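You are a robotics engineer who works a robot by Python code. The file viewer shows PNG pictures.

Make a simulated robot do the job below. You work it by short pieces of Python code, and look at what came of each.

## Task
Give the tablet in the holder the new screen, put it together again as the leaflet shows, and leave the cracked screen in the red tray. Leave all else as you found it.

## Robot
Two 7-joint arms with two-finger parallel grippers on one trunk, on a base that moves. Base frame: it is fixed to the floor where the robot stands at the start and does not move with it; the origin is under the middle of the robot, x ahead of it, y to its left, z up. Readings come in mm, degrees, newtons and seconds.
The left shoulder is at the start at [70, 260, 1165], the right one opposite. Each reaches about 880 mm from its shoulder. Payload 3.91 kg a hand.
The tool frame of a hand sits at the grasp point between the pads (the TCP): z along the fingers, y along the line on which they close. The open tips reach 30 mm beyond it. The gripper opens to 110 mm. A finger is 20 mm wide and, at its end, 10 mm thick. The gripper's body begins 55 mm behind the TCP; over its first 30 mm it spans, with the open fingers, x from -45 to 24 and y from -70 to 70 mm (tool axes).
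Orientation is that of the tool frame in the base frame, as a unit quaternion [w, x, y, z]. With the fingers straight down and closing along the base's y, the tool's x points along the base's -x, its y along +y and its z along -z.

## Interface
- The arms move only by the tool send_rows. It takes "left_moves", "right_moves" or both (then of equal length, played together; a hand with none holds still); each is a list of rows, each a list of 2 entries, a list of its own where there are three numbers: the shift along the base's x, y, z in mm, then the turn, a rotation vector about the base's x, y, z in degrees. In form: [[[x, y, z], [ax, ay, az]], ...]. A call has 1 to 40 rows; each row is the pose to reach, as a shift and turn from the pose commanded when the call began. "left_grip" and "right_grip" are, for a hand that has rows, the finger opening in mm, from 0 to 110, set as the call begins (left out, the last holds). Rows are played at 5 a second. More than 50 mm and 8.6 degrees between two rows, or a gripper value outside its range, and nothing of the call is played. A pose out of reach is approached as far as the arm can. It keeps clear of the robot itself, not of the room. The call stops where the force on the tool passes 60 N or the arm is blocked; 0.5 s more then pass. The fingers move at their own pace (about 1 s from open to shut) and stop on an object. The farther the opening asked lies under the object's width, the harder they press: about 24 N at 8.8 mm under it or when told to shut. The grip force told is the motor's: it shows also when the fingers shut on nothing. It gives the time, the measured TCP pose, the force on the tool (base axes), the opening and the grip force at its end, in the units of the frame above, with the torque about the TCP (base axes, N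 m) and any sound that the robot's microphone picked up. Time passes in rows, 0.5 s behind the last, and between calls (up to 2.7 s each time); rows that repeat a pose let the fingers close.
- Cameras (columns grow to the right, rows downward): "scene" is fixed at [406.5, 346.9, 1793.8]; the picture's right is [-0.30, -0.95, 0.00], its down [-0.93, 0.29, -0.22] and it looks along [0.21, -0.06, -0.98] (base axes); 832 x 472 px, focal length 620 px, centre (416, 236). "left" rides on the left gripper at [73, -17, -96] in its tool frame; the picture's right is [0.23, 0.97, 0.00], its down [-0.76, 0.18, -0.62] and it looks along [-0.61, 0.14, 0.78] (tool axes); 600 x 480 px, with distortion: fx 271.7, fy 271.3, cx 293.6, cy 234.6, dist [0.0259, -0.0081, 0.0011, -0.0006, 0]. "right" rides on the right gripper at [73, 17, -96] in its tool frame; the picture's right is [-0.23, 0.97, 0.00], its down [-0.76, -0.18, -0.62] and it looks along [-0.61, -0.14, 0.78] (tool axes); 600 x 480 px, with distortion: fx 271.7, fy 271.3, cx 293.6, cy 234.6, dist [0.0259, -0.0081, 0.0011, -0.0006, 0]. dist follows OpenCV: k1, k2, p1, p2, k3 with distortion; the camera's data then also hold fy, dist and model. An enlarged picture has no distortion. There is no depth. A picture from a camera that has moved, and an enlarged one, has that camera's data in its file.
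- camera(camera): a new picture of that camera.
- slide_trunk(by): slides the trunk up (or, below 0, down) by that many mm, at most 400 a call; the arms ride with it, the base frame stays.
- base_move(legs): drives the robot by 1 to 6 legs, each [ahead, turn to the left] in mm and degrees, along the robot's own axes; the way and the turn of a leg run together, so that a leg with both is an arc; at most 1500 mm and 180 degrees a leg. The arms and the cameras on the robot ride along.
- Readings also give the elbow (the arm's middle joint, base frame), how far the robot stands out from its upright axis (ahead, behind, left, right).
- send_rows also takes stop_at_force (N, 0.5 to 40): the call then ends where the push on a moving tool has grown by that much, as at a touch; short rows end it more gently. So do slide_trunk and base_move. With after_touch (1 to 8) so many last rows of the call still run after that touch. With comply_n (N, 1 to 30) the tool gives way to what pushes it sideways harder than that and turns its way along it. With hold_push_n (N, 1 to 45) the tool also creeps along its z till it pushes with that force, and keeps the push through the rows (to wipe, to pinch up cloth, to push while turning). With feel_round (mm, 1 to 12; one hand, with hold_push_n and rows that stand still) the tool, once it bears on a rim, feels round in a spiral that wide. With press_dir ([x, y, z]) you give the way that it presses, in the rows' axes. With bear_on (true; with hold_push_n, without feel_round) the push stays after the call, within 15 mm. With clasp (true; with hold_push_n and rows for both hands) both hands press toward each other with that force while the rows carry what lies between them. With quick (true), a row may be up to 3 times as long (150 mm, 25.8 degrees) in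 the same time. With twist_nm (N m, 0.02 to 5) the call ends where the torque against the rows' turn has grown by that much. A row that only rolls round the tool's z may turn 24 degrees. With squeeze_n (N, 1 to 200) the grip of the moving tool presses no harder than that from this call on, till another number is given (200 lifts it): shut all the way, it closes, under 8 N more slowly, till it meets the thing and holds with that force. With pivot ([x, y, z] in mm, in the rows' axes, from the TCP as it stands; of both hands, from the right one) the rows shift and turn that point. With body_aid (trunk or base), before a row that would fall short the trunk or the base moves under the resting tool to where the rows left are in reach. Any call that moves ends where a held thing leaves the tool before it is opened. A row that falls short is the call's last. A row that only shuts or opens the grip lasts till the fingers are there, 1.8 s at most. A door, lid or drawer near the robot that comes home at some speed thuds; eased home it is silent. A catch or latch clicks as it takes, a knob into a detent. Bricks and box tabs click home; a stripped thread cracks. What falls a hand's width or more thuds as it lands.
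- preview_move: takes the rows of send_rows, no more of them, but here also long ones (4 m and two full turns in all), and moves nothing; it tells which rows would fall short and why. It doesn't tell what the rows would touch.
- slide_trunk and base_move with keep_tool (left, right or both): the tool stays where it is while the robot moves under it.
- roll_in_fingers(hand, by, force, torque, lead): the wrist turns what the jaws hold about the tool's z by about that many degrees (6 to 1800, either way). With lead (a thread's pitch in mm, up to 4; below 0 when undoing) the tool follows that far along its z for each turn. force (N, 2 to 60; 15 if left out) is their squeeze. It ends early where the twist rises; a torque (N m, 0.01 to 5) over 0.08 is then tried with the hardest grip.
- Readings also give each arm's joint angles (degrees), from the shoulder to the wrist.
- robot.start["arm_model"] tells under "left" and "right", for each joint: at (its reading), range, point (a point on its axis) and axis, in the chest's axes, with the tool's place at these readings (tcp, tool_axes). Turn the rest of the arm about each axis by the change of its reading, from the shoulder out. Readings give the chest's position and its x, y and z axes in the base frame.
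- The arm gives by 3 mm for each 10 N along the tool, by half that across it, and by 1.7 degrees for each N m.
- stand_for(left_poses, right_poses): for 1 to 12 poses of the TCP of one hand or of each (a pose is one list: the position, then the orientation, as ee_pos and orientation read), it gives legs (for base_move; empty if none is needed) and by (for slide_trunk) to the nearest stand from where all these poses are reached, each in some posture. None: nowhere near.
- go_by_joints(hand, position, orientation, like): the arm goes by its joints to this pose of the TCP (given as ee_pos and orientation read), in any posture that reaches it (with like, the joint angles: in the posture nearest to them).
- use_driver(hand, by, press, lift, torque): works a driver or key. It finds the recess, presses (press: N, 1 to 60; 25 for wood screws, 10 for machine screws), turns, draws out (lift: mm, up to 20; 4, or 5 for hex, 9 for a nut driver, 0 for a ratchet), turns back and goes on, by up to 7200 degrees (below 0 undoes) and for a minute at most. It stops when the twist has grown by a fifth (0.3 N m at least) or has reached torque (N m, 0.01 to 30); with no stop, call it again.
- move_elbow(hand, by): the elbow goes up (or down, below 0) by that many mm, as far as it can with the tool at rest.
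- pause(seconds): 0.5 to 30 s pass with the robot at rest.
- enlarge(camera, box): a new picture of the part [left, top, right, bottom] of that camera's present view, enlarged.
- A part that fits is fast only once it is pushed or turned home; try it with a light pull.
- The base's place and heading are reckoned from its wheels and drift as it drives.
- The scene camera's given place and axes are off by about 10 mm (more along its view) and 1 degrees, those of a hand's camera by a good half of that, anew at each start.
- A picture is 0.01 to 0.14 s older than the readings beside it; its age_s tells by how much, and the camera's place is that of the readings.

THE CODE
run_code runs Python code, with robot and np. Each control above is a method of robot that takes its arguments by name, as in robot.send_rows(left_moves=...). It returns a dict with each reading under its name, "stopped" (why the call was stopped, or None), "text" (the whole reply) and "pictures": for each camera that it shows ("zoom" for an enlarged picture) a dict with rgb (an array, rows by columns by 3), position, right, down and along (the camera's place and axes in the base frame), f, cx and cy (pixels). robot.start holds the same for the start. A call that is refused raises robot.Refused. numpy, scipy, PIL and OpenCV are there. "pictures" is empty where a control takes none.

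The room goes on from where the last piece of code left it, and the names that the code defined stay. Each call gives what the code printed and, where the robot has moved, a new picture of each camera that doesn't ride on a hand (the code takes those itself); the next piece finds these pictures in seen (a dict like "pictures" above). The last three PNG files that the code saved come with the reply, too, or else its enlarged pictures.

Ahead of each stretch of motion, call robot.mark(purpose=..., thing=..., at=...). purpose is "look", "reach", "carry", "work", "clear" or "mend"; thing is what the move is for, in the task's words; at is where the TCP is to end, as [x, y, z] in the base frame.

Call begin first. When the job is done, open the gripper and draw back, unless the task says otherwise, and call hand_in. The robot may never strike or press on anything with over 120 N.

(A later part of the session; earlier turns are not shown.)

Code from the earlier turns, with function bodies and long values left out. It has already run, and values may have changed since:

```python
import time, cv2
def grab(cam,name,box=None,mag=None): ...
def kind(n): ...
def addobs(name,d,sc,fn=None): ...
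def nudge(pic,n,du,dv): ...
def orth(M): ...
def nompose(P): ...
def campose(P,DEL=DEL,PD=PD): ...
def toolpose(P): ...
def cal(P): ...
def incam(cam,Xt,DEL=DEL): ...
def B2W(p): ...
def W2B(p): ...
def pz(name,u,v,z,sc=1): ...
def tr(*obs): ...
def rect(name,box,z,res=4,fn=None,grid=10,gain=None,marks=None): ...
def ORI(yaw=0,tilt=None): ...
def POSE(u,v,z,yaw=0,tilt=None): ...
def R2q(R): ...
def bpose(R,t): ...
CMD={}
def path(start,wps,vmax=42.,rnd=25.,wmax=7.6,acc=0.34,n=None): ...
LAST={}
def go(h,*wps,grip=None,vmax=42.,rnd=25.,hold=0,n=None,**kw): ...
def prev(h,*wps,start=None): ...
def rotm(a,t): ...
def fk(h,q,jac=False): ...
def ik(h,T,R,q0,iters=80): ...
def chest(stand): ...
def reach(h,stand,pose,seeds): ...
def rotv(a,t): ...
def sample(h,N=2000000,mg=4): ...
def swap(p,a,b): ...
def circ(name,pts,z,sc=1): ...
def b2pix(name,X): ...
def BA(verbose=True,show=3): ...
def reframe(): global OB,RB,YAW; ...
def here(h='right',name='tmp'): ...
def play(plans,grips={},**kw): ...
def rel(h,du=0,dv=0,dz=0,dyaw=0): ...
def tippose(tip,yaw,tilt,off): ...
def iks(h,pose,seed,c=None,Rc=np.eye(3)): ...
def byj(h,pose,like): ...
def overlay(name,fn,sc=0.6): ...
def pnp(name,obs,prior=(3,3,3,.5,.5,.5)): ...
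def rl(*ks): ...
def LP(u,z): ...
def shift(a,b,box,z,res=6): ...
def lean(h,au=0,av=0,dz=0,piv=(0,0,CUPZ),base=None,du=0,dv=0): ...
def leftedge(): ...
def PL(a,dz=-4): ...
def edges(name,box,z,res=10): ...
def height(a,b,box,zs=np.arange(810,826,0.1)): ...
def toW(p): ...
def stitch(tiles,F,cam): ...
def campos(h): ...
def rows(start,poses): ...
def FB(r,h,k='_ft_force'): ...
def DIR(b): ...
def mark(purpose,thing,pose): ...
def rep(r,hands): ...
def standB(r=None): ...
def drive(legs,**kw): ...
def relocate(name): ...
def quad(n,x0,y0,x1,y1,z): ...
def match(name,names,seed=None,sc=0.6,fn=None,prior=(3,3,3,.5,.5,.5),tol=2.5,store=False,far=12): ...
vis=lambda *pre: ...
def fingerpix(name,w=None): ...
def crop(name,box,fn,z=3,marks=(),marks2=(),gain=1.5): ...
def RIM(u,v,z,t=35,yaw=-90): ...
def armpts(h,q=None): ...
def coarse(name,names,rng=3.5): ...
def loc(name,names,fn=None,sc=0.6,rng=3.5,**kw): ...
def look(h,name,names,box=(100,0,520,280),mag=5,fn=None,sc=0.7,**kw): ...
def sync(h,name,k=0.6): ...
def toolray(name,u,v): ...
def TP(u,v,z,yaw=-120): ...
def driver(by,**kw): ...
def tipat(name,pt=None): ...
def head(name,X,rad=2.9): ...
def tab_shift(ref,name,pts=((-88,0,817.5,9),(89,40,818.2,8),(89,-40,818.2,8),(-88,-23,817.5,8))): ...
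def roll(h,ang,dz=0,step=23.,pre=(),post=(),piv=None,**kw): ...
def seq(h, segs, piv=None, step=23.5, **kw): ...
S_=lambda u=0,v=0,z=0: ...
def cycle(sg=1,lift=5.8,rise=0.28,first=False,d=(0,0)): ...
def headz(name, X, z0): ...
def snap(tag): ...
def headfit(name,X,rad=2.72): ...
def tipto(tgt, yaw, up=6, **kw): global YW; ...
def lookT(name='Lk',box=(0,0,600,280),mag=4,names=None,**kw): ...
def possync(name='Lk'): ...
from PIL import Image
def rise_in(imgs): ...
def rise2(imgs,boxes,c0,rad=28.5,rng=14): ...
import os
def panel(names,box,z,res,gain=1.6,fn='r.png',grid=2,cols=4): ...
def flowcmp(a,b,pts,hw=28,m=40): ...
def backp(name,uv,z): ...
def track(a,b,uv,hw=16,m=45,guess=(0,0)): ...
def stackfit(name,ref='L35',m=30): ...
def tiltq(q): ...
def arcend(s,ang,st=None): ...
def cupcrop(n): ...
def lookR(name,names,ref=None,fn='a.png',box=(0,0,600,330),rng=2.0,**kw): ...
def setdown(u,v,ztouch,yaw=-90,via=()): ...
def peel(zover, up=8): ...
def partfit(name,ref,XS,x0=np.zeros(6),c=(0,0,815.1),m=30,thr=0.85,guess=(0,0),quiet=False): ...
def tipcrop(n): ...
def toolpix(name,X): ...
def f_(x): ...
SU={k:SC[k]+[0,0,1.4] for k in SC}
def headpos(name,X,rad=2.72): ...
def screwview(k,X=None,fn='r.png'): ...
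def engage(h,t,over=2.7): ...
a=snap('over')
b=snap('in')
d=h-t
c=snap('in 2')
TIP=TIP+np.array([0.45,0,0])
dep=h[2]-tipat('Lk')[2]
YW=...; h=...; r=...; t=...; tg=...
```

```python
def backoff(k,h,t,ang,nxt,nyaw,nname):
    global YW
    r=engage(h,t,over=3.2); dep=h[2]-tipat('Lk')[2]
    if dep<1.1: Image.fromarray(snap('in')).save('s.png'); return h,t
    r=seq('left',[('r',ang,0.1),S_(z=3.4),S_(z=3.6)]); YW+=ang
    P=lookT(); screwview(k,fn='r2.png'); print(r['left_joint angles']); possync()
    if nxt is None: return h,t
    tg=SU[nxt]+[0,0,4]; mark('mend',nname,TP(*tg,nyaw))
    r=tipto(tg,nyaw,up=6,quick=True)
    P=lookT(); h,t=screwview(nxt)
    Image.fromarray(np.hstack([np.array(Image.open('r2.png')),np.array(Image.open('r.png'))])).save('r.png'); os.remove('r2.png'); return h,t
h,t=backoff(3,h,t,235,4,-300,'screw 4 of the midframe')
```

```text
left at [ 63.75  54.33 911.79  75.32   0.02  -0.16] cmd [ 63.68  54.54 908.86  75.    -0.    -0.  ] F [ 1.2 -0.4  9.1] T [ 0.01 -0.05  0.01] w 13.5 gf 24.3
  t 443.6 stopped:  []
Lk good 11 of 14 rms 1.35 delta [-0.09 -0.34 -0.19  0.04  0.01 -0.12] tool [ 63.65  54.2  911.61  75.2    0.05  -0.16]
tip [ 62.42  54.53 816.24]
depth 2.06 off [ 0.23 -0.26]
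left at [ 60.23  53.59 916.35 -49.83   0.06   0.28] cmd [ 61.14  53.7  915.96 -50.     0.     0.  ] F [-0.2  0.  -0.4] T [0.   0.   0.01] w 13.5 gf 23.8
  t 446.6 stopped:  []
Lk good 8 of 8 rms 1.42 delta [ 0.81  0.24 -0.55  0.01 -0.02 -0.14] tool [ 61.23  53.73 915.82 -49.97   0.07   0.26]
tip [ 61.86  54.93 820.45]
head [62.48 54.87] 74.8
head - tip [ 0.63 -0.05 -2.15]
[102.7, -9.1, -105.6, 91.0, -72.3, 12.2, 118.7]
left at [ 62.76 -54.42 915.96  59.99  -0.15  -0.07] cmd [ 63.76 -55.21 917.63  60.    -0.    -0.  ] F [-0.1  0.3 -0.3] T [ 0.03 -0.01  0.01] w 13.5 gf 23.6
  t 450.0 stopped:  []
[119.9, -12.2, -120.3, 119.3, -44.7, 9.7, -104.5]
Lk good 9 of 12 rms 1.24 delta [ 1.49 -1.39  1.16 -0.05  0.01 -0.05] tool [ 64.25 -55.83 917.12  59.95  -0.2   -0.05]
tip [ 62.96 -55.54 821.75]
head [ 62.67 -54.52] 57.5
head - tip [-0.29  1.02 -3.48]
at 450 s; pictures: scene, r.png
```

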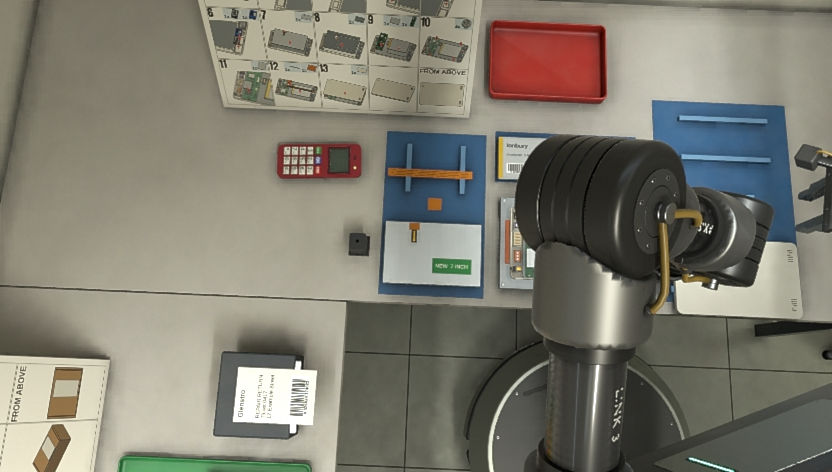

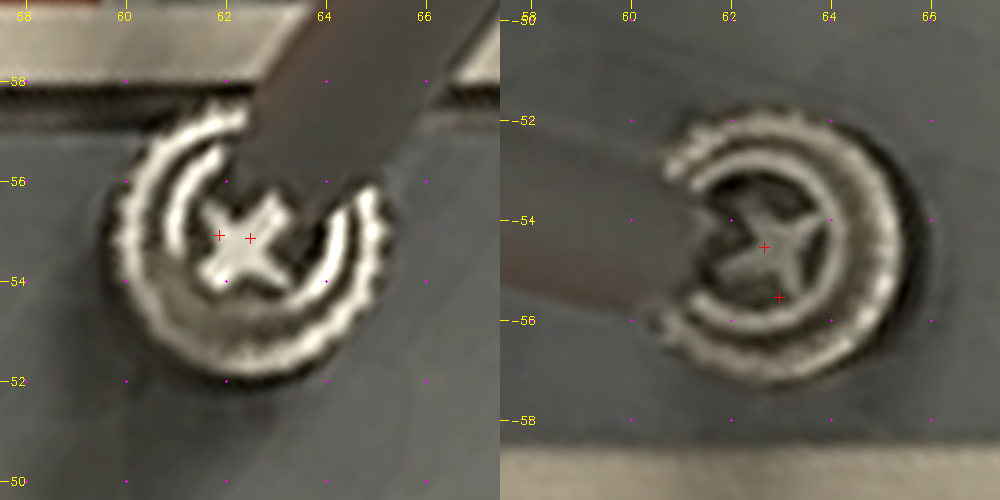

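```python
def zsnap(tag,box=(275,140,315,172)):
    z=robot.enlarge(camera='left',box=list(box))['pictures']['zoom']['rgb'].copy(); z=np.clip(z*1.4,0,255).astype(np.uint8); cv2.putText(z,tag,(5,20),0,0.6,(255,255,0),1); return z
Z=[zsnap('over')]
r=engage(h,t,over=3.2); Z.append(zsnap('in')); rect('Lk',(57.4,-59.6,67.4,-49.6),818.3,50,'t1.png',grid=2,gain=1.4)
r=seq('left',[('r',38,0,14)]); YW+=38; print(r['left_ft_torque']); lookT(); Z.append(zsnap('38')); rect('Lk',(57.4,-59.6,67.4,-49.6),818.3,50,'t2.png',grid=2,gain=1.4)
Image.fromarray(np.hstack([np.array(Image.open(f)) for f in('t1.png','t2.png')])).save('r.png'); os.remove('t1.png'); os.remove('t2.png')
Image.fromarray(np.hstack(Z)).save('s.png')
```

```text
left at [ 61.87 -54.51 910.11  60.02  -0.29  -0.15] cmd [ 64.04 -55.14 908.83  60.    -0.    -0.  ] F [-0.2 -1.2  8.7] T [-0.15  0.    0.  ] w 13.5 gf 24.0
  t 451.2 stopped:  []
Lk good 8 of 8 rms 1.33 delta [ 2.16 -0.33  1.05 -0.02 -0.01 -0.09] tool [ 64.08 -54.76 911.14  59.93  -0.31  -0.15]
tip [ 62.96 -54.66 815.77]
depth 2.5 off [ 0.29 -0.13]
left at [ 63.73 -52.97 910.01  97.85  -0.03  -0.17] cmd [ 64.13 -54.16 908.83  98.    -0.    -0.  ] F [-0.5 -1.6  6.5] T [-0.15  0.06  0.01] w 13.5 gf 24.2
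  t 452.4 stopped:  []
[0.11, 0.12, 0.01]
Lk good 15 of 20 rms 1.54 delta [ 0.29 -1.22  1.04  0.02 -0.02 -0.15] tool [ 63.98 -53.98 911.02  97.7   -0.02  -0.19]
tip [ 62.82 -54.37 815.65]
at 452 s; pictures: scene, r.png, s.png
```

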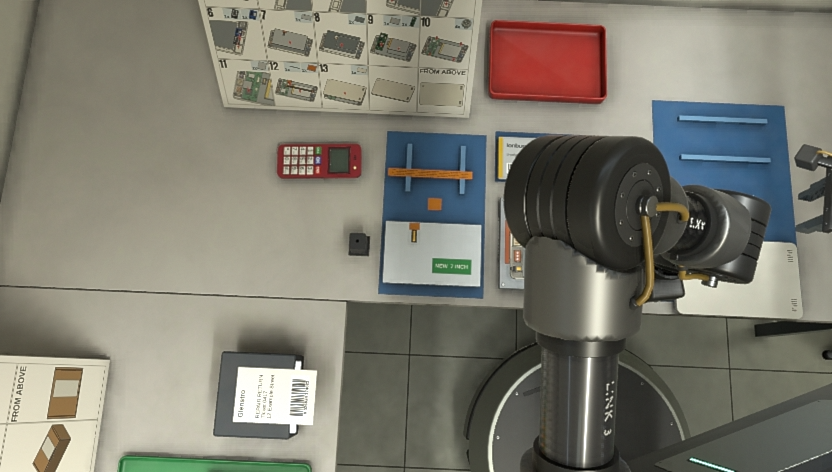

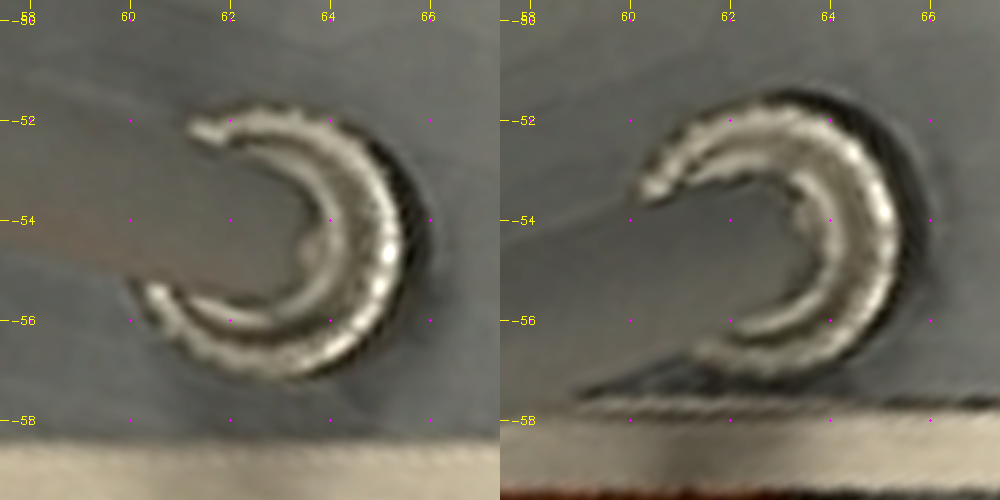

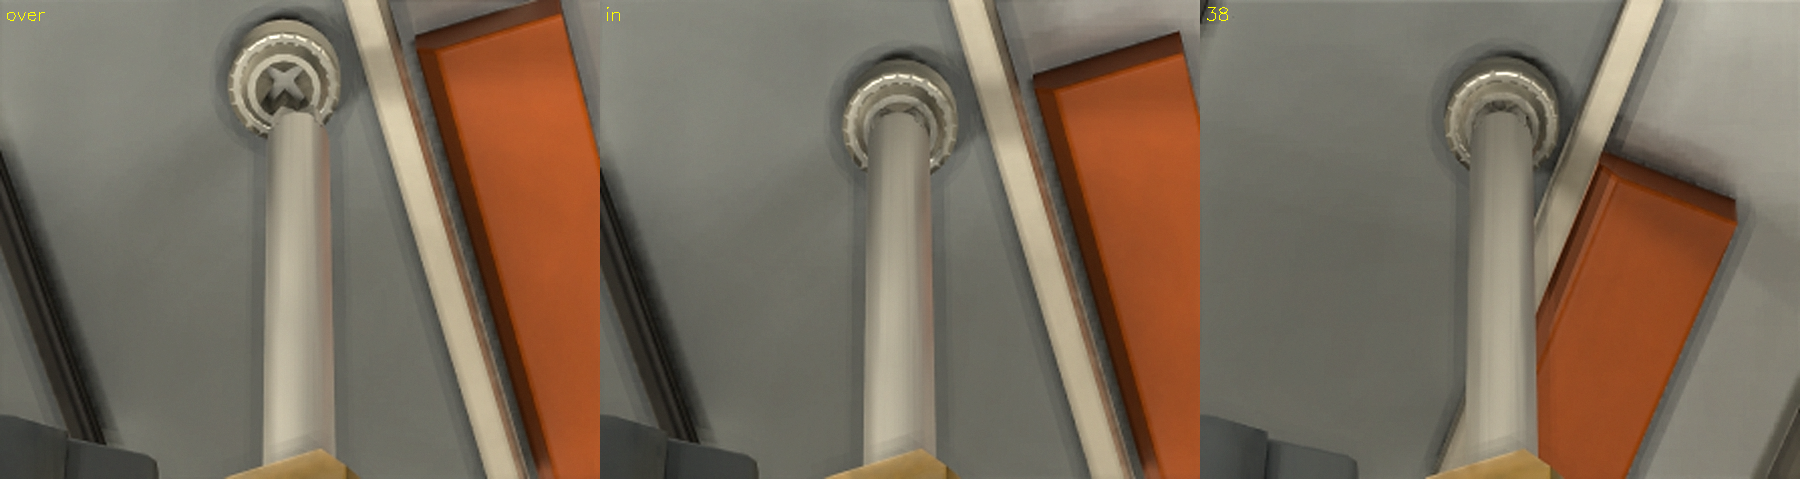

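```python
def unwrap(z,c,rx=52,ry=47):
    a=np.radians(np.arange(-130,130,0.25)); rr=np.linspace(0.55,1.25,110)
    X=c[0]+np.outer(rr,np.sin(a))*rx; Y=c[1]-np.outer(rr,np.cos(a))*ry
    return cv2.remap(z,X.astype(np.float32),Y.astype(np.float32),cv2.INTER_CUBIC)[::-1]
cs=[(284,86),(300,124),(302,123)]
U=[unwrap(z,c) for z,c in zip(Z,cs)]
big=np.hstack([cv2.resize(z[c[1]-75:c[1]+65,c[0]-70:c[0]+70],None,fx=2.477,fy=2.477,interpolation=cv2.INTER_CUBIC) for z,c in zip(Z,cs)])[:,:1040]
Image.fromarray(np.vstack(U+[big])).resize((1560,int((330+big.shape[0])*1.5)),Image.BICUBIC).save('c.png')
```

```text
at 452 s; pictures: c.png
```

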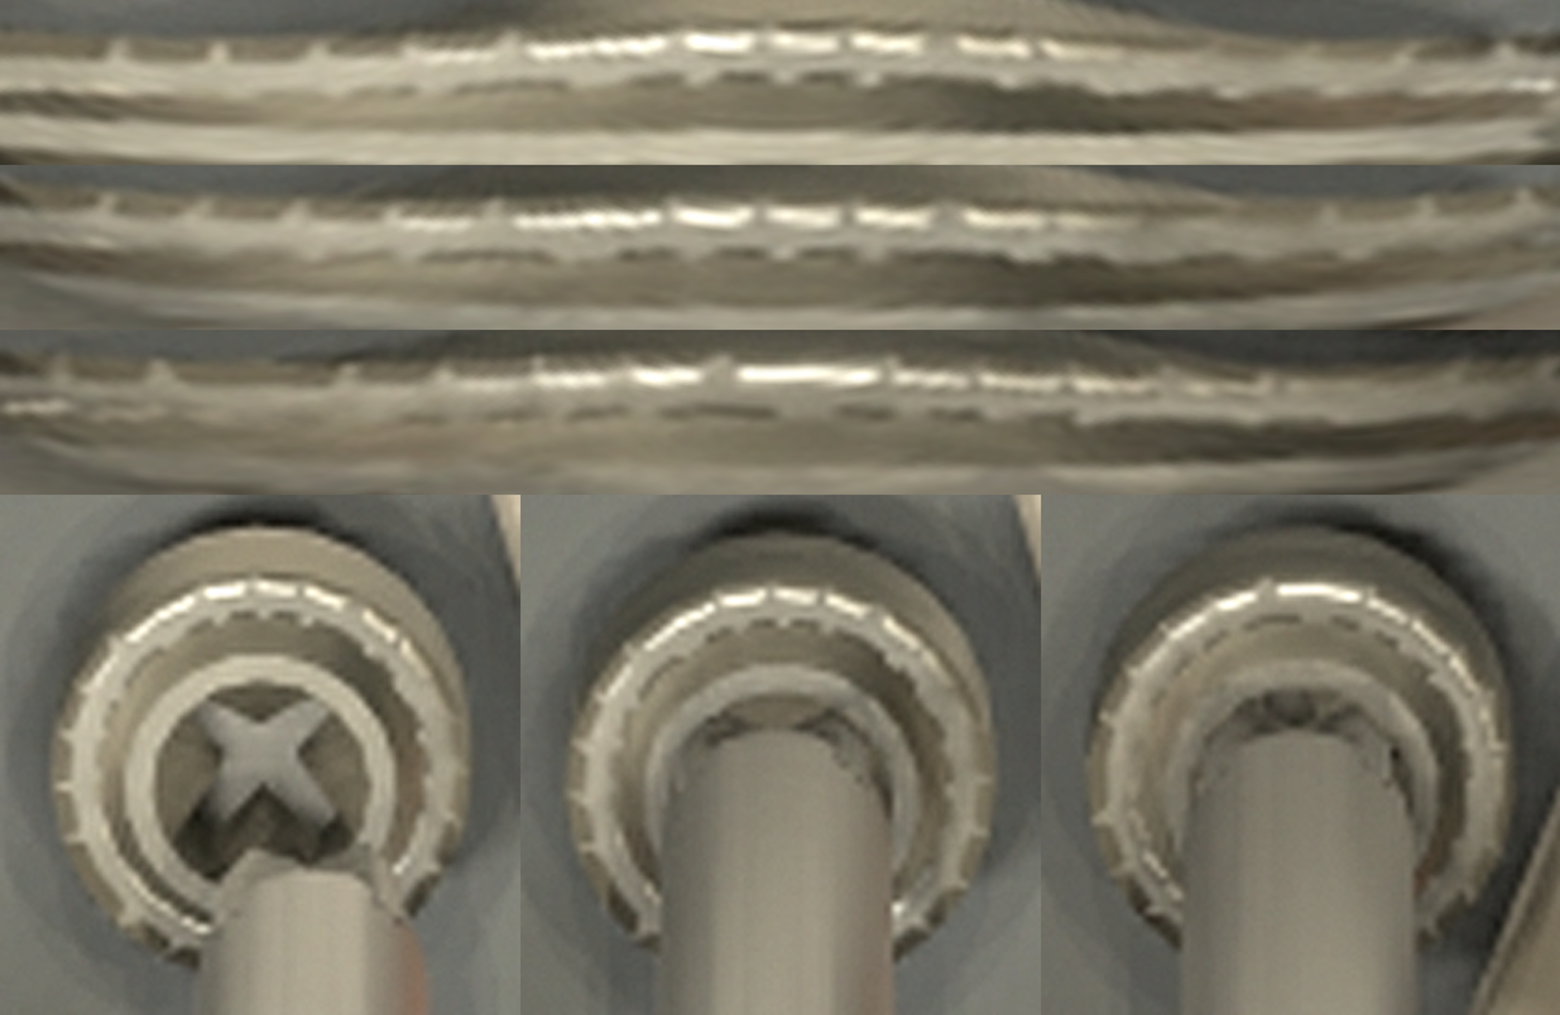

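```python
r=seq('left',[('r',-82,0,20)]); YW+=-82; print(r['left_ft_torque'],r['left_joint angles']); lookT(); Z.append(zsnap('-44'))
def ringc(z,c0):
    g=cv2.GaussianBlur(z[...,0].astype(np.float32),(0,0),1.5); an=np.radians(np.r_[np.linspace(-110,110,60)]); X,Y=np.meshgrid(c0[0]+np.arange(-25,25,.5),c0[1]+np.arange(-25,25,.5))
    f=lambda s: cv2.remap(g,(X.reshape(-1,1)+s*52*np.sin(an)).astype(np.float32),(Y.reshape(-1,1)-s*47*np.cos(an)).astype(np.float32),cv2.INTER_LINEAR)
    i=(f(0.97)-0.5*f(1.13)-0.5*f(0.78)).mean(1).argmax(); return (int(round(X.ravel()[i])),int(round(Y.ravel()[i])))
def showrings(Z):
    cs=[ringc(z,(300,115)) for z in Z]; U=[unwrap(z,c) for z,c in zip(Z,cs)]; k=1040/(140*len(Z))
    big=np.hstack([cv2.resize(z[max(0,c[1]-75):max(0,c[1]-75)+140,c[0]-70:c[0]+70],None,fx=k,fy=k,interpolation=cv2.INTER_CUBIC) for z,c in zip(Z,cs)]); big=cv2.resize(big,(1040,big.shape[0]))
    im=np.vstack(U+[big]); Image.fromarray(im).resize((1560,int(im.shape[0]*1.5)),Image.BICUBIC).save('c.png')
showrings(Z[1:])
```

```text
left at [ 62.26 -54.67 910.72  16.38  -0.24  -0.16] cmd [ 63.23 -55.93 908.83  16.    -0.     0.  ] F [ 0.5 -0.5  5.9] T [-0.05 -0.08 -0.02] w 13.5 gf 24.4
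  t 454.1 stopped:  []
[-0.06, 0.07, -0.02] [118.8, -12.1, -120.7, 119.1, -45.0, 9.0, -148.7]
Lk good 10 of 15 rms 1.24 delta [ 0.55 -0.77 -0.27  0.01 -0.12 -0.03] tool [ 63.04 -55.4  910.4   16.35  -0.23  -0.28]
tip [ 62.94 -54.39 815.03]
at 454 s; pictures: scene, c.png
```

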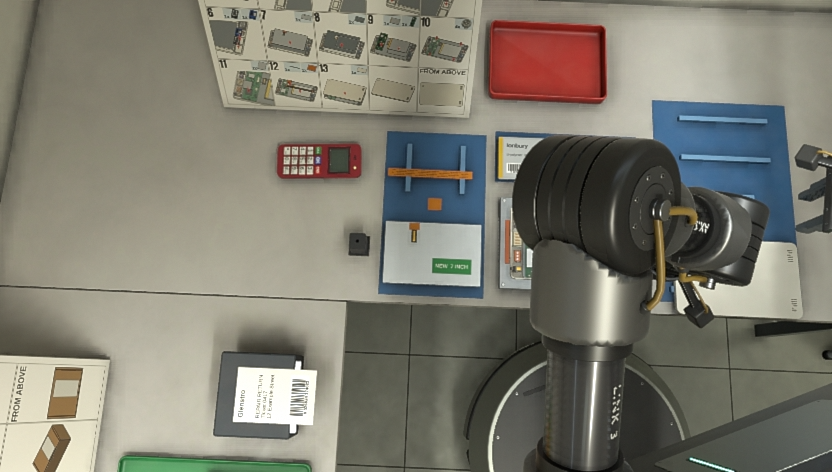

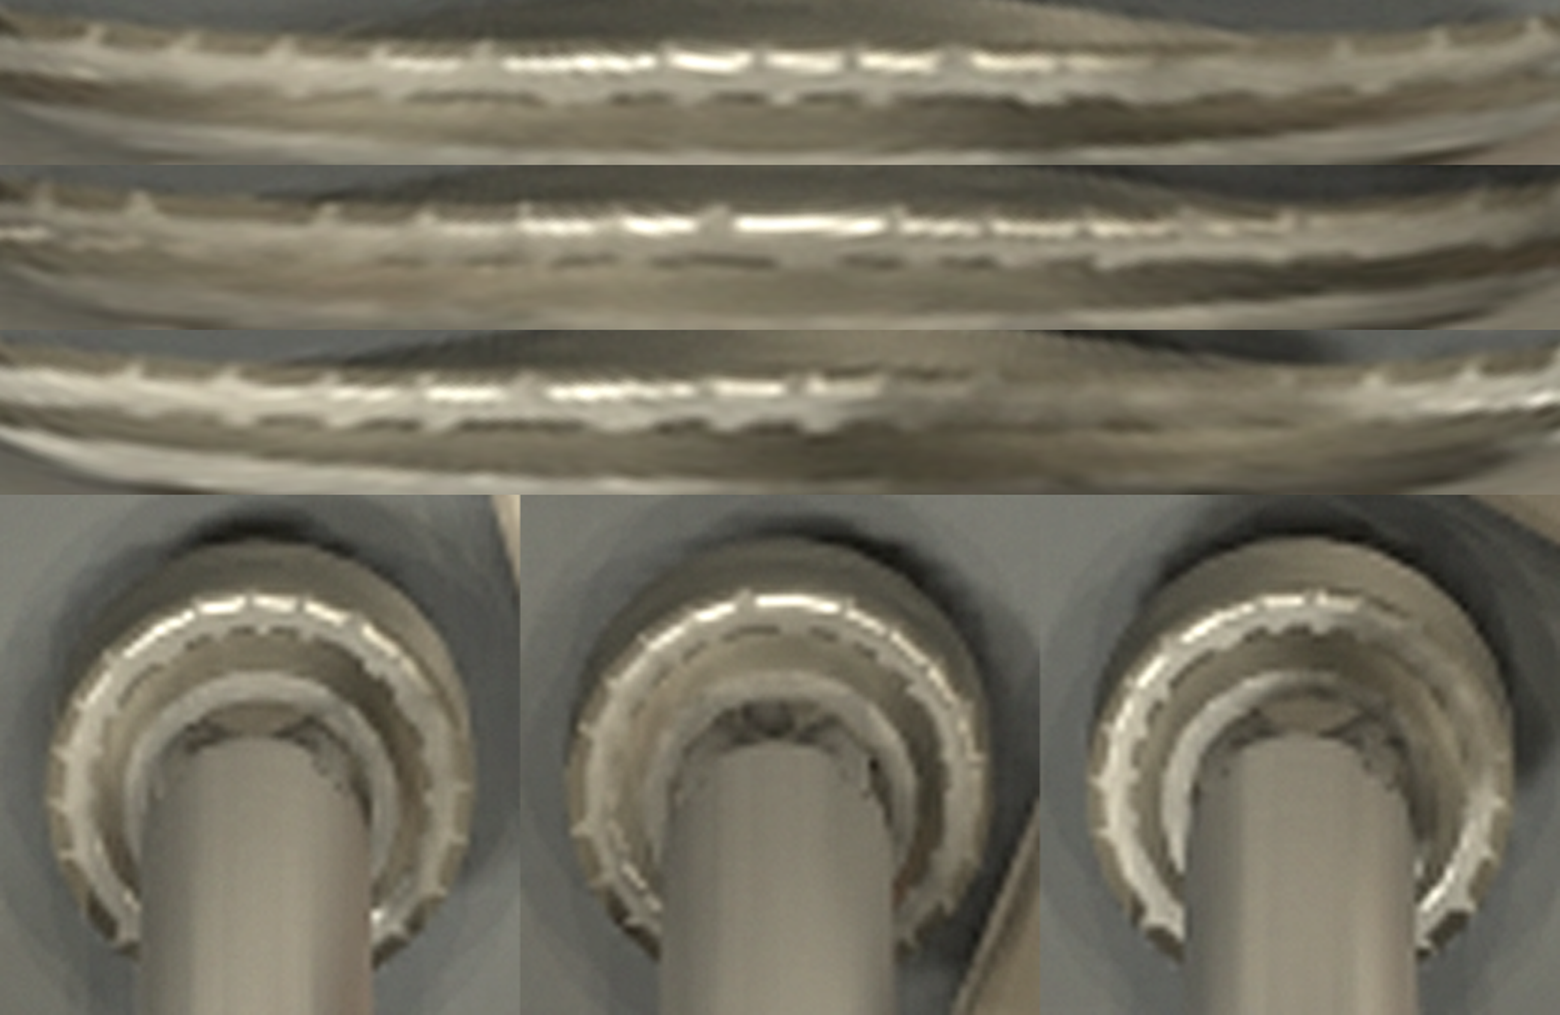

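```python
r=seq('left',[('r',179,0.1)]); YW+=179; print(r['left_ft_torque'],r['left_joint angles'],YW); lookT(); Z.append(zsnap('135'))
showrings(Z[1:])
```

```text
left at [  61.13  -51.58  910.93 -164.83    0.23   -0.16] cmd [  62.13  -53.11  908.93 -165.      0.     -0.  ] F [-0.7  0.1  5.7] T [ 0.    0.09 -0.03] w 13.5 gf 23.7
  t 456.3 stopped:  []
[0.08, -0.03, -0.03] [109.5, -7.7, -110.5, 118.0, -60.7, 6.5, 27.4] -165
Lk good 9 of 9 rms 1.36 delta [ 1.52 -1.08  0.31  0.03  0.   -0.43] tool [  62.15  -52.87  911.2  -165.26    0.26   -0.16]
tip [ 62.95 -53.85 815.84]
at 456 s; pictures: scene, c.png
```

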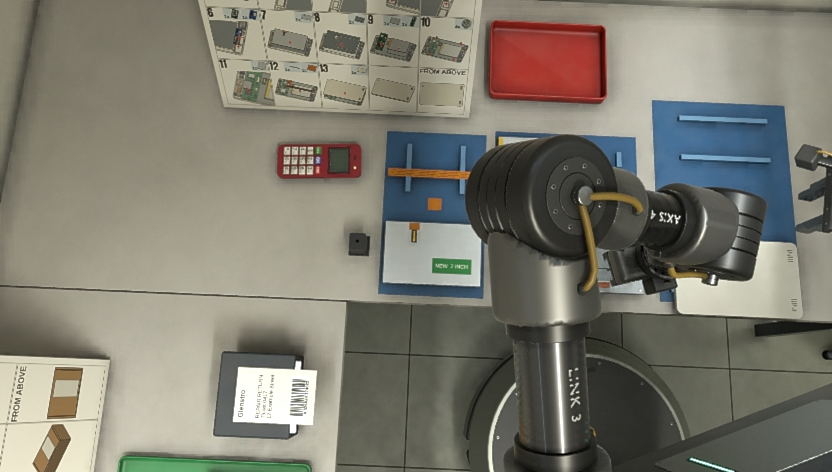

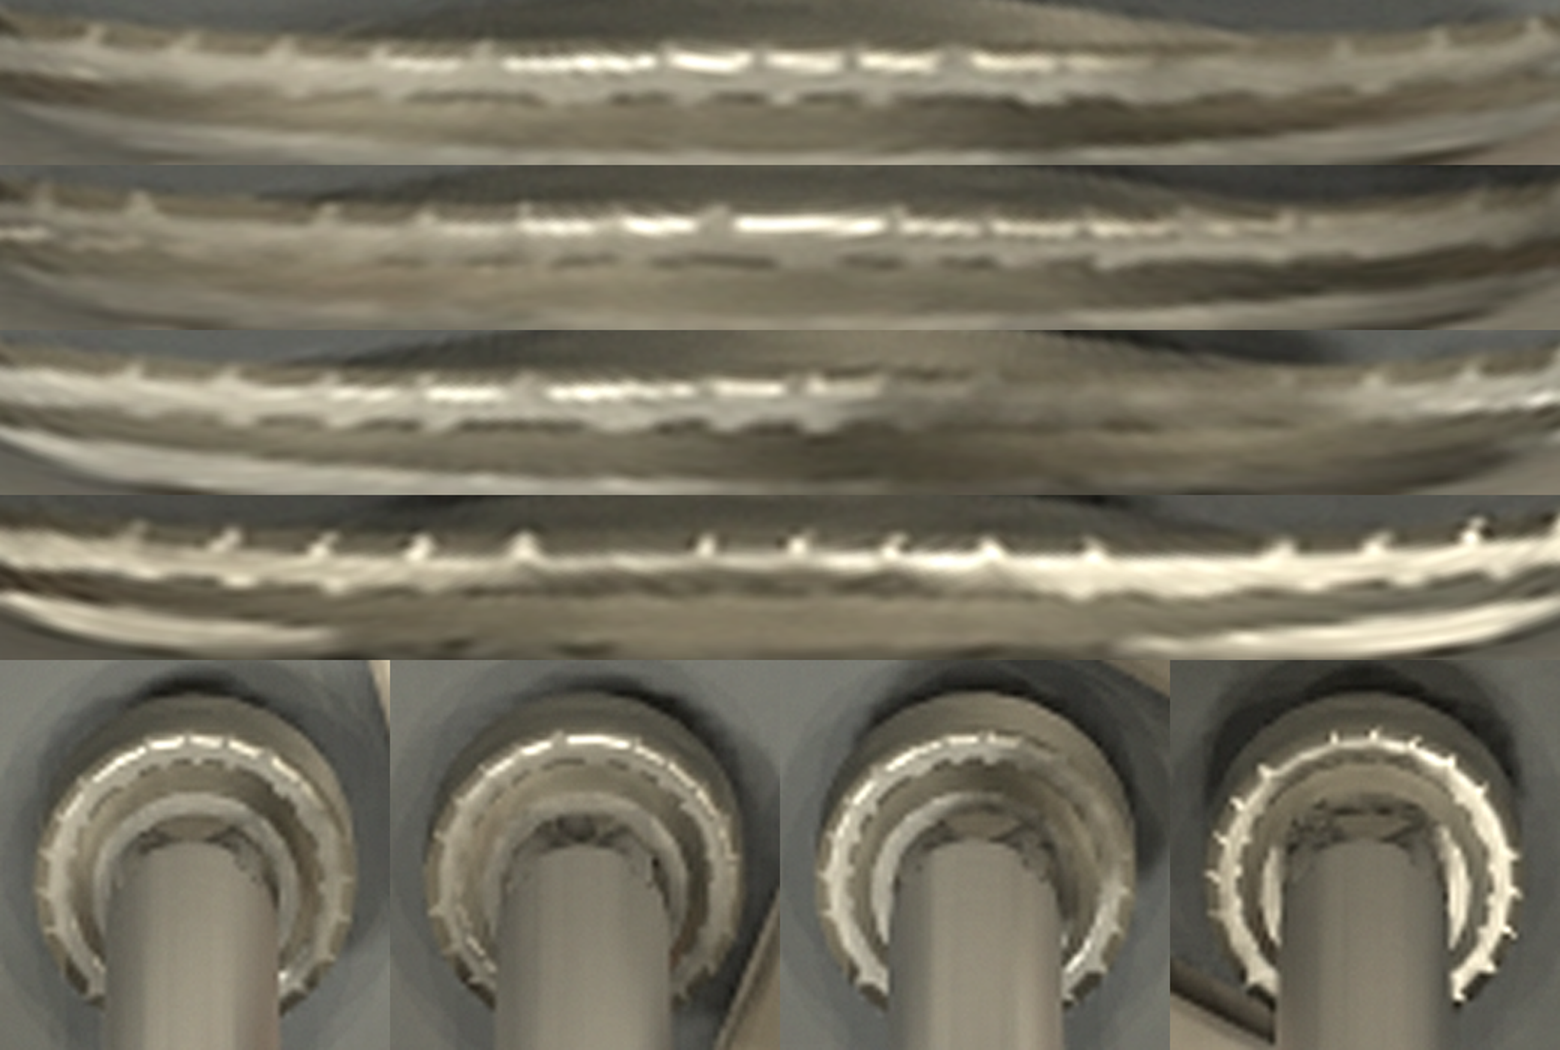

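```python
r=seq('left',[('r',105,0.1),S_(z=3.6),S_(z=3.6)]); YW+=105
P=lookT(); screwview(4,fn='r2.png'); print(r['left_joint angles'],YW); possync()
tg=SU[3]+[-0.3,0,4]; mark('mend','screw 3 of the midframe',TP(*tg,-195))
r=tipto(tg,-193,up=5,quick=True)
P=lookT(); h,t=screwview(3)
Image.fromarray(np.hstack([np.array(Image.open('r2.png')),np.array(Image.open('r.png'))])).save('r.png'); os.remove('r2.png')
```

```text
left at [ 61.68 -55.58 916.07 -59.86   0.11   0.34] cmd [ 61.44 -55.41 916.23 -60.     0.     0.  ] F [0.6 1.3 0.1] T [-0.02  0.02 -0.01] w 13.5 gf 24.1
  t 458.3 stopped:  []
Lk good 11 of 14 rms 1.1 delta [-0.26  1.11  0.42 -0.08 -0.01 -0.25] tool [ 61.66 -54.84 916.43 -60.11   0.03   0.33]
tip [ 62.34 -53.9  821.06]
head [ 62.61 -54.25] 71.9
head - tip [ 0.27 -0.34 -2.79]
[106.0, -6.4, -104.8, 118.2, -68.3, 6.4, 132.2] -60
left at [ 61.19  57.65 917.19 167.27   0.08   0.09] cmd [ 62.37  56.12 917.66 167.     0.    -0.  ] F [ 0.4  0.8 -0.2] T [ 0.02 -0.02 -0.03] w 13.5 gf 24.3
  t 460.8 stopped:  []
[114.0, -13.5, -121.8, 93.8, -51.1, 20.9, -16.5]
Lk good 14 of 18 rms 0.97 delta [ 1.55 -0.96  0.38  0.01 -0.09 -0.2 ] tool [ 62.62  56.69 917.56 167.07   0.09   0.  ]
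tip [ 62.43  55.34 822.2 ]
head [62.38 54.42] 91.7
head - tip [-0.05 -0.92 -3.9 ]
at 461 s; pictures: scene, r.png
```

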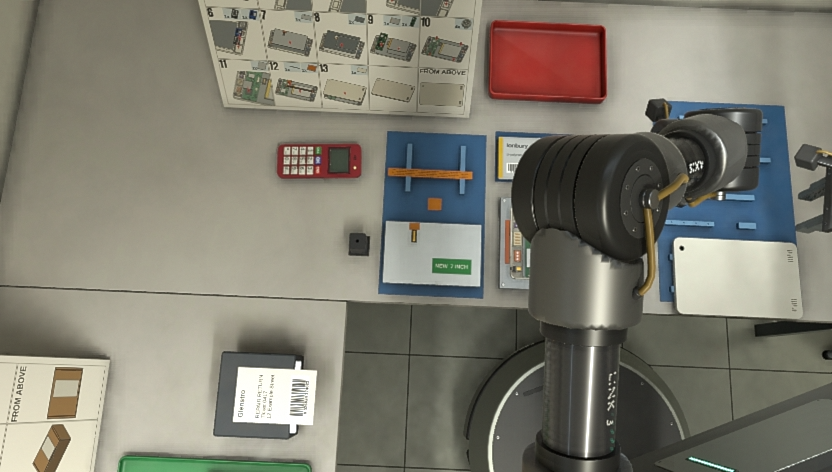

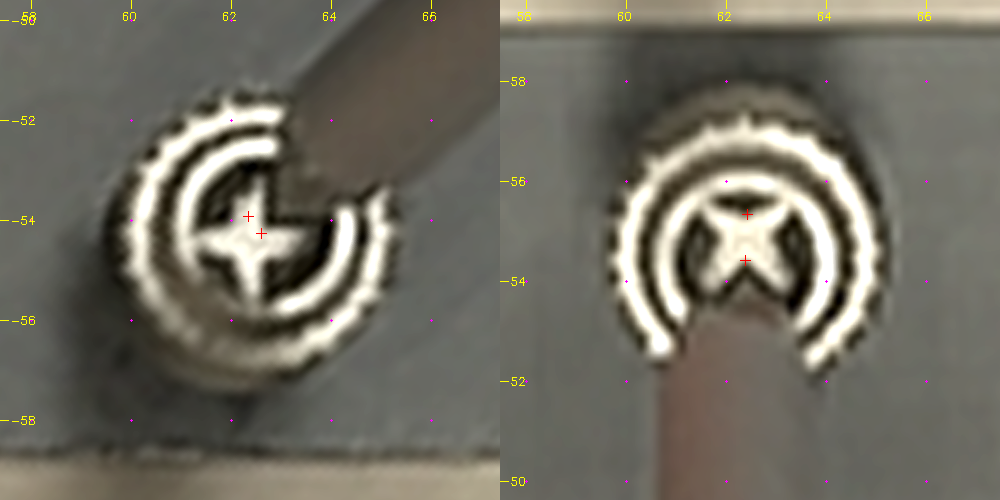

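```python
def freeup(k,h,t,cw,ccw,nxt,nyaw,nname):
    global YW
    r=engage(h,t,over=3.0); dep=h[2]-tipat('Lk')[2]
    if dep<1.1: Image.fromarray(snap('in')).save('s.png'); return h,t
    r=seq('left',[('r',-cw,0,20),('r',ccw,0.15),S_(z=3.4),S_(z=3.6)]); YW+=ccw-cw
    P=lookT(); screwview(k,fn='r2.png'); print(r['left_joint angles'],'yaw',YW,'cross should be',(YW+60)%90); possync()
    if nxt is None: os.rename('r2.png','r.png'); return h,t
    tg=SU[nxt]+[0,0,4]; mark('mend',nname,TP(*tg,nyaw))
    r=tipto(tg,nyaw,up=6,quick=True)
    P=lookT(); h,t=screwview(nxt)
    Image.fromarray(np.hstack([np.array(Image.open('r2.png')),np.array(Image.open('r.png'))])).save('r.png'); os.remove('r2.png'); return h,t
h,t=freeup(3,h,t,50,225,None,0,'')
```

```text
left at [ 60.45  55.84 911.19 167.33   0.31   0.09] cmd [ 62.57  55.92 909.06 167.     0.    -0.  ] F [-1.4  1.2  2.9] T [0.07 0.04 0.  ] w 13.5 gf 23.7
  t 462.0 stopped:  []
Lk good 14 of 20 rms 1.01 delta [ 2.21 -0.15  0.03  0.03 -0.08 -0.01] tool [ 62.77  55.74 911.18 167.31   0.34   0.01]
tip [ 62.57  54.81 815.81]
depth 2.49 off [0.19 0.39]
left at [ 60.02  52.22 916.33 -17.87   0.03   0.12] cmd [ 62.06  52.95 916.21 -18.    -0.     0.  ] F [-0.5  0.  -1.1] T [-0.02  0.   -0.03] w 13.5 gf 23.8
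  t 465.8 stopped:  []
Lk good 12 of 12 rms 1.4 delta [ 1.66  0.57  0.23 -0.01 -0.12 -0.12] tool [ 62.03  52.76 916.56 -17.99   0.02   0.01]
tip [ 62.33  54.28 821.19]
head [62.62 54.51] 78.2
head - tip [ 0.29  0.23 -2.89]
[102.7, -9.0, -105.3, 91.5, -72.4, 11.9, 151.0] yaw -18 cross should be 42
at 466 s; pictures: scene, r.png
```

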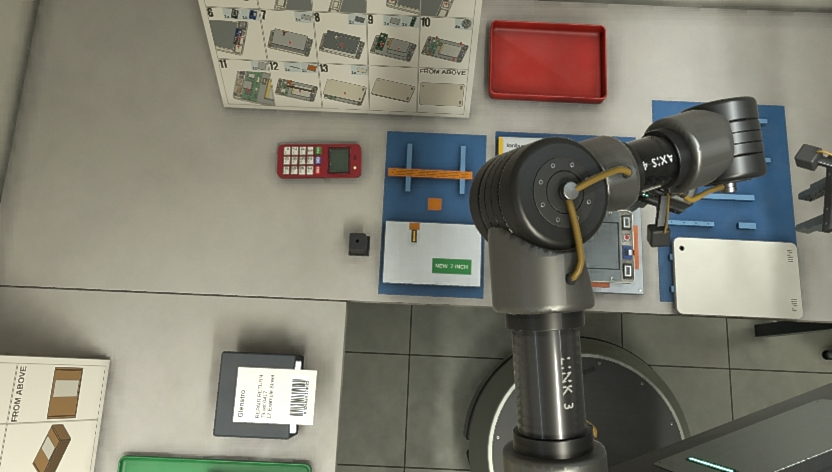

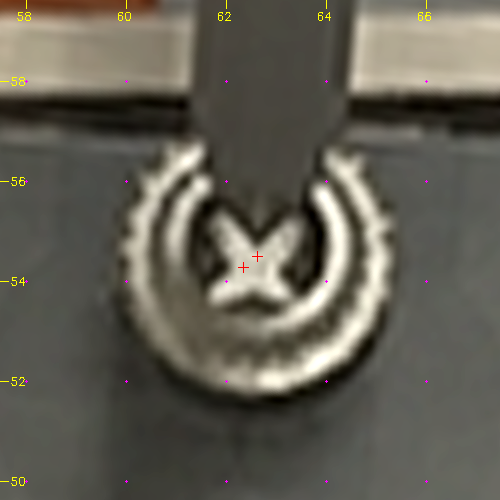

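```python
tg=SU[1]+[0,0,4]; mark('mend','screw 1 of the board',TP(*tg,-285))
r=tipto(tg,-284,up=6,quick=True)
P=lookT(); h,t=screwview(1)
if np.linalg.norm((h-t)[:2])<2: h,t=freeup(1,h,t,42,266,2,-288,'screw 2 of the board')
```

```text
left at [-57.51  54.76 918.69  76.3   -0.02  -0.08] cmd [-56.06  54.41 918.48  76.    -0.    -0.  ] F [ 0.1 -0.1 -0.4] T [ 0.   -0.01  0.  ] w 13.5 gf 24.8
  t 469.6 stopped:  []
[115.0, 0.9, -127.5, 100.6, -49.6, 18.4, -117.6]
Lk good 11 of 12 rms 0.73 delta [ 1.64 -0.98 -0.31 -0.04 -0.   -0.23] tool [-55.86  54.01 918.38  76.07  -0.06  -0.08]
tip [-57.22  54.13 823.01]
head [-57.56  54.48] 81.3
head - tip [-0.33  0.35 -3.89]
left at [-57.76  53.54 911.46  76.23  -0.08  -0.19] cmd [-56.06  54.26 909.88  76.    -0.    -0.  ] F [-0.5 -0.2  6.3] T [-0.13  0.03 -0.01] w 13.5 gf 24.4
  t 470.8 stopped:  []
Lk good 11 of 12 rms 0.81 delta [ 1.63  0.48  0.26 -0.02  0.   -0.13] tool [-56.12  54.15 911.72  76.1   -0.1   -0.18]
tip [-57.31  54.19 816.35]
depth 2.77 off [ 0.24 -0.28]
left at [-59.52  53.91 917.89 -60.11   0.31   0.3 ] cmd [-58.78  53.59 917.03 -60.     0.     0.  ] F [ 0.3 -0.8 -0.6] T [-0.01  0.01 -0.02] w 13.5 gf 24.2
  t 475.0 stopped:  []
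Lk good 18 of 19 rms 0.7 delta [ 1.01 -0.04 -0.37  0.   -0.01 -0.03] tool [-58.46  53.85 917.53 -60.14   0.31   0.29]
tip [-57.72  55.25 822.17]
head [-57.37  54.94] 114.3
head - tip [ 0.36 -0.31 -3.05]
[104.7, 6.3, -110.7, 98.5, -69.1, 11.3, 99.8] yaw -60 cross should be 0
left at [-58.22 -55.29 917.1   72.19  -0.19   0.09] cmd [-56.   -54.82 918.46  72.    -0.    -0.  ] F [-0.3 -0.2  0.1] T [0.01 0.   0.  ] w 13.5 gf 24.1
  t 478.4 stopped:  []
[117.2, 6.3, -124.8, 125.4, -49.7, 5.9, -106.9]
Lk good 11 of 12 rms 0.83 delta [ 1.84  0.34 -0.01  0.01 -0.02 -0.17] tool [-56.32 -54.71 917.06  72.01  -0.19   0.07]
tip [-57.91 -54.71 821.7 ]
head [-57.63 -54.54] 83.0
head - tip [ 0.28  0.17 -2.6 ]
at 478 s; pictures: scene, r.png
```

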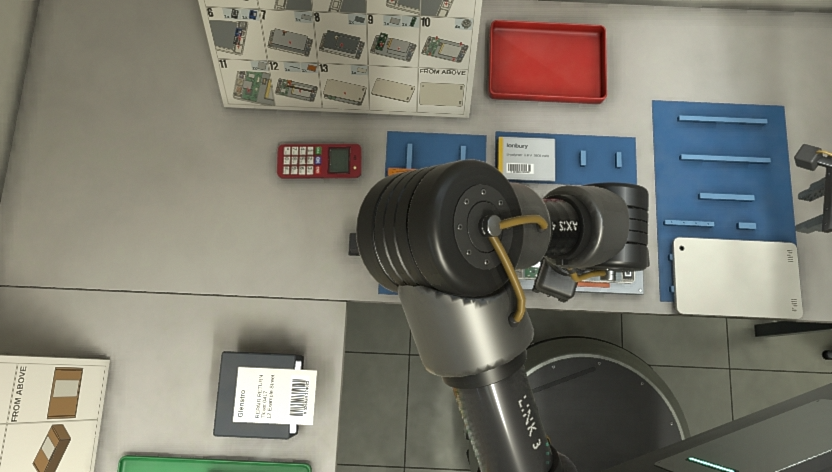

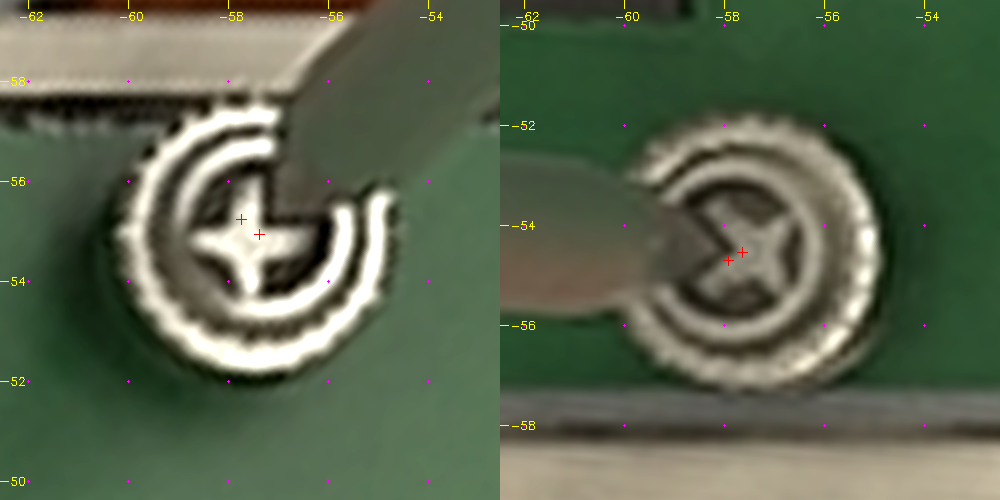

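```python
h,t=freeup(2,h,t,42,270,None,0,'')
P=grab('left','L41',box=[0,0,600,330],mag=4); P['w']=LAST['left_grip_width']
for p,hw in[((1173,670),14),((1169,1009),26)]: print(p,track('L40','L41',p,hw=hw,m=25))
```

```text
left at [-56.6  -53.88 911.6   72.22  -0.21   0.02] cmd [-56.16 -54.86 909.86  72.    -0.    -0.  ] F [ 0.5 -0.8  5.7] T [-0.05  0.05  0.01] w 13.5 gf 23.4
  t 479.6 stopped:  []
Lk good 11 of 12 rms 1.01 delta [ 0.42 -1.11  0.2  -0.02 -0.01 -0.26] tool [-56.13 -54.69 911.78  71.96  -0.23   0.  ]
tip [-57.61 -54.75 816.42]
depth 2.68 off [ 0.02 -0.21]
left at [-59.68 -56.47 917.75 -59.82   0.37   0.19] cmd [-58.86 -55.42 917.01 -60.     0.     0.  ] F [0.4 0.4 0.5] T [-0.02 -0.03  0.02] w 13.5 gf 23.4
  t 483.8 stopped:  []
Lk good 14 of 15 rms 0.5 delta [ 1.06  0.9   0.11 -0.02 -0.06 -0.15] tool [-58.4  -55.75 917.89 -59.97   0.35   0.14]
tip [-57.4  -54.29 822.53]
head [-57.08 -54.26] 105.7
head - tip [ 0.31  0.02 -3.43]
[112.2, 9.7, -117.3, 125.9, -58.9, 4.6, 120.6] yaw -60 cross should be 0
(1173, 670) (array([1177.26,  695.  ]), 0.8582670092582703)
(1169, 1009) (array([1170.79, 1007.1 ]), 0.9840928316116333)
at 484 s; pictures: scene, r.png
```

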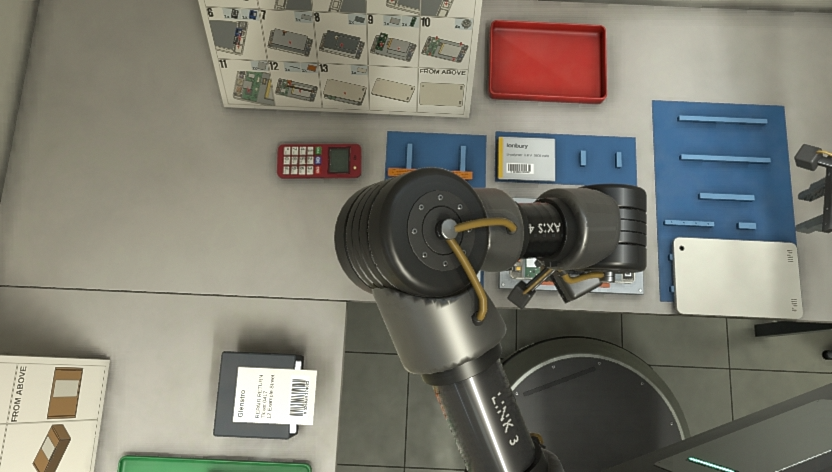

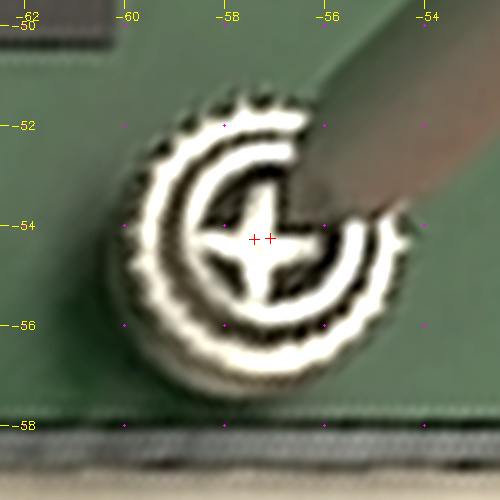

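```python
possync()
wl=[rel('left',0,0,30),POSE(-271,-159,1040,-60)]; wr=[POSE(20,5,915,-91),POSE(-2,-0.5,885,-90)]
mark('reach','suction cup',POSE(-2,-0.5,855.4,-90))
pl=path(CMD['left'],wl,42.,15.); pr=[CMD['right']]*2+path(CMD['right'],wr,42.,20.)
r=play({'left':pl,'right':pr},{})
P=grab('right','R24',box=[0,0,600,330],mag=4); P['w']=LAST['right_grip_width']; overlay('R24','a.png',0.6)
```

```text
left at [-272.57 -159.46 1039.81  -59.94   -0.      0.2 ] cmd [-271. -159. 1040.  -60.   -0.    0.] F [-0.3 -0.1 -1. ] T [ 0.01 -0.01  0.  ] w 13.5 gf 23.7
right at [ -2.33   0.05 886.88 -90.09  -0.01  -0.45] cmd [ -2.   -0.5 885.  -90.    0.    0. ] F [ 1.6 -0.5 -1.2] T [ 0.02 -0.03  0.  ] w 39.7 gf 0.1
  t 486.8 stopped:  []
at 487 s; pictures: scene, a.png
```

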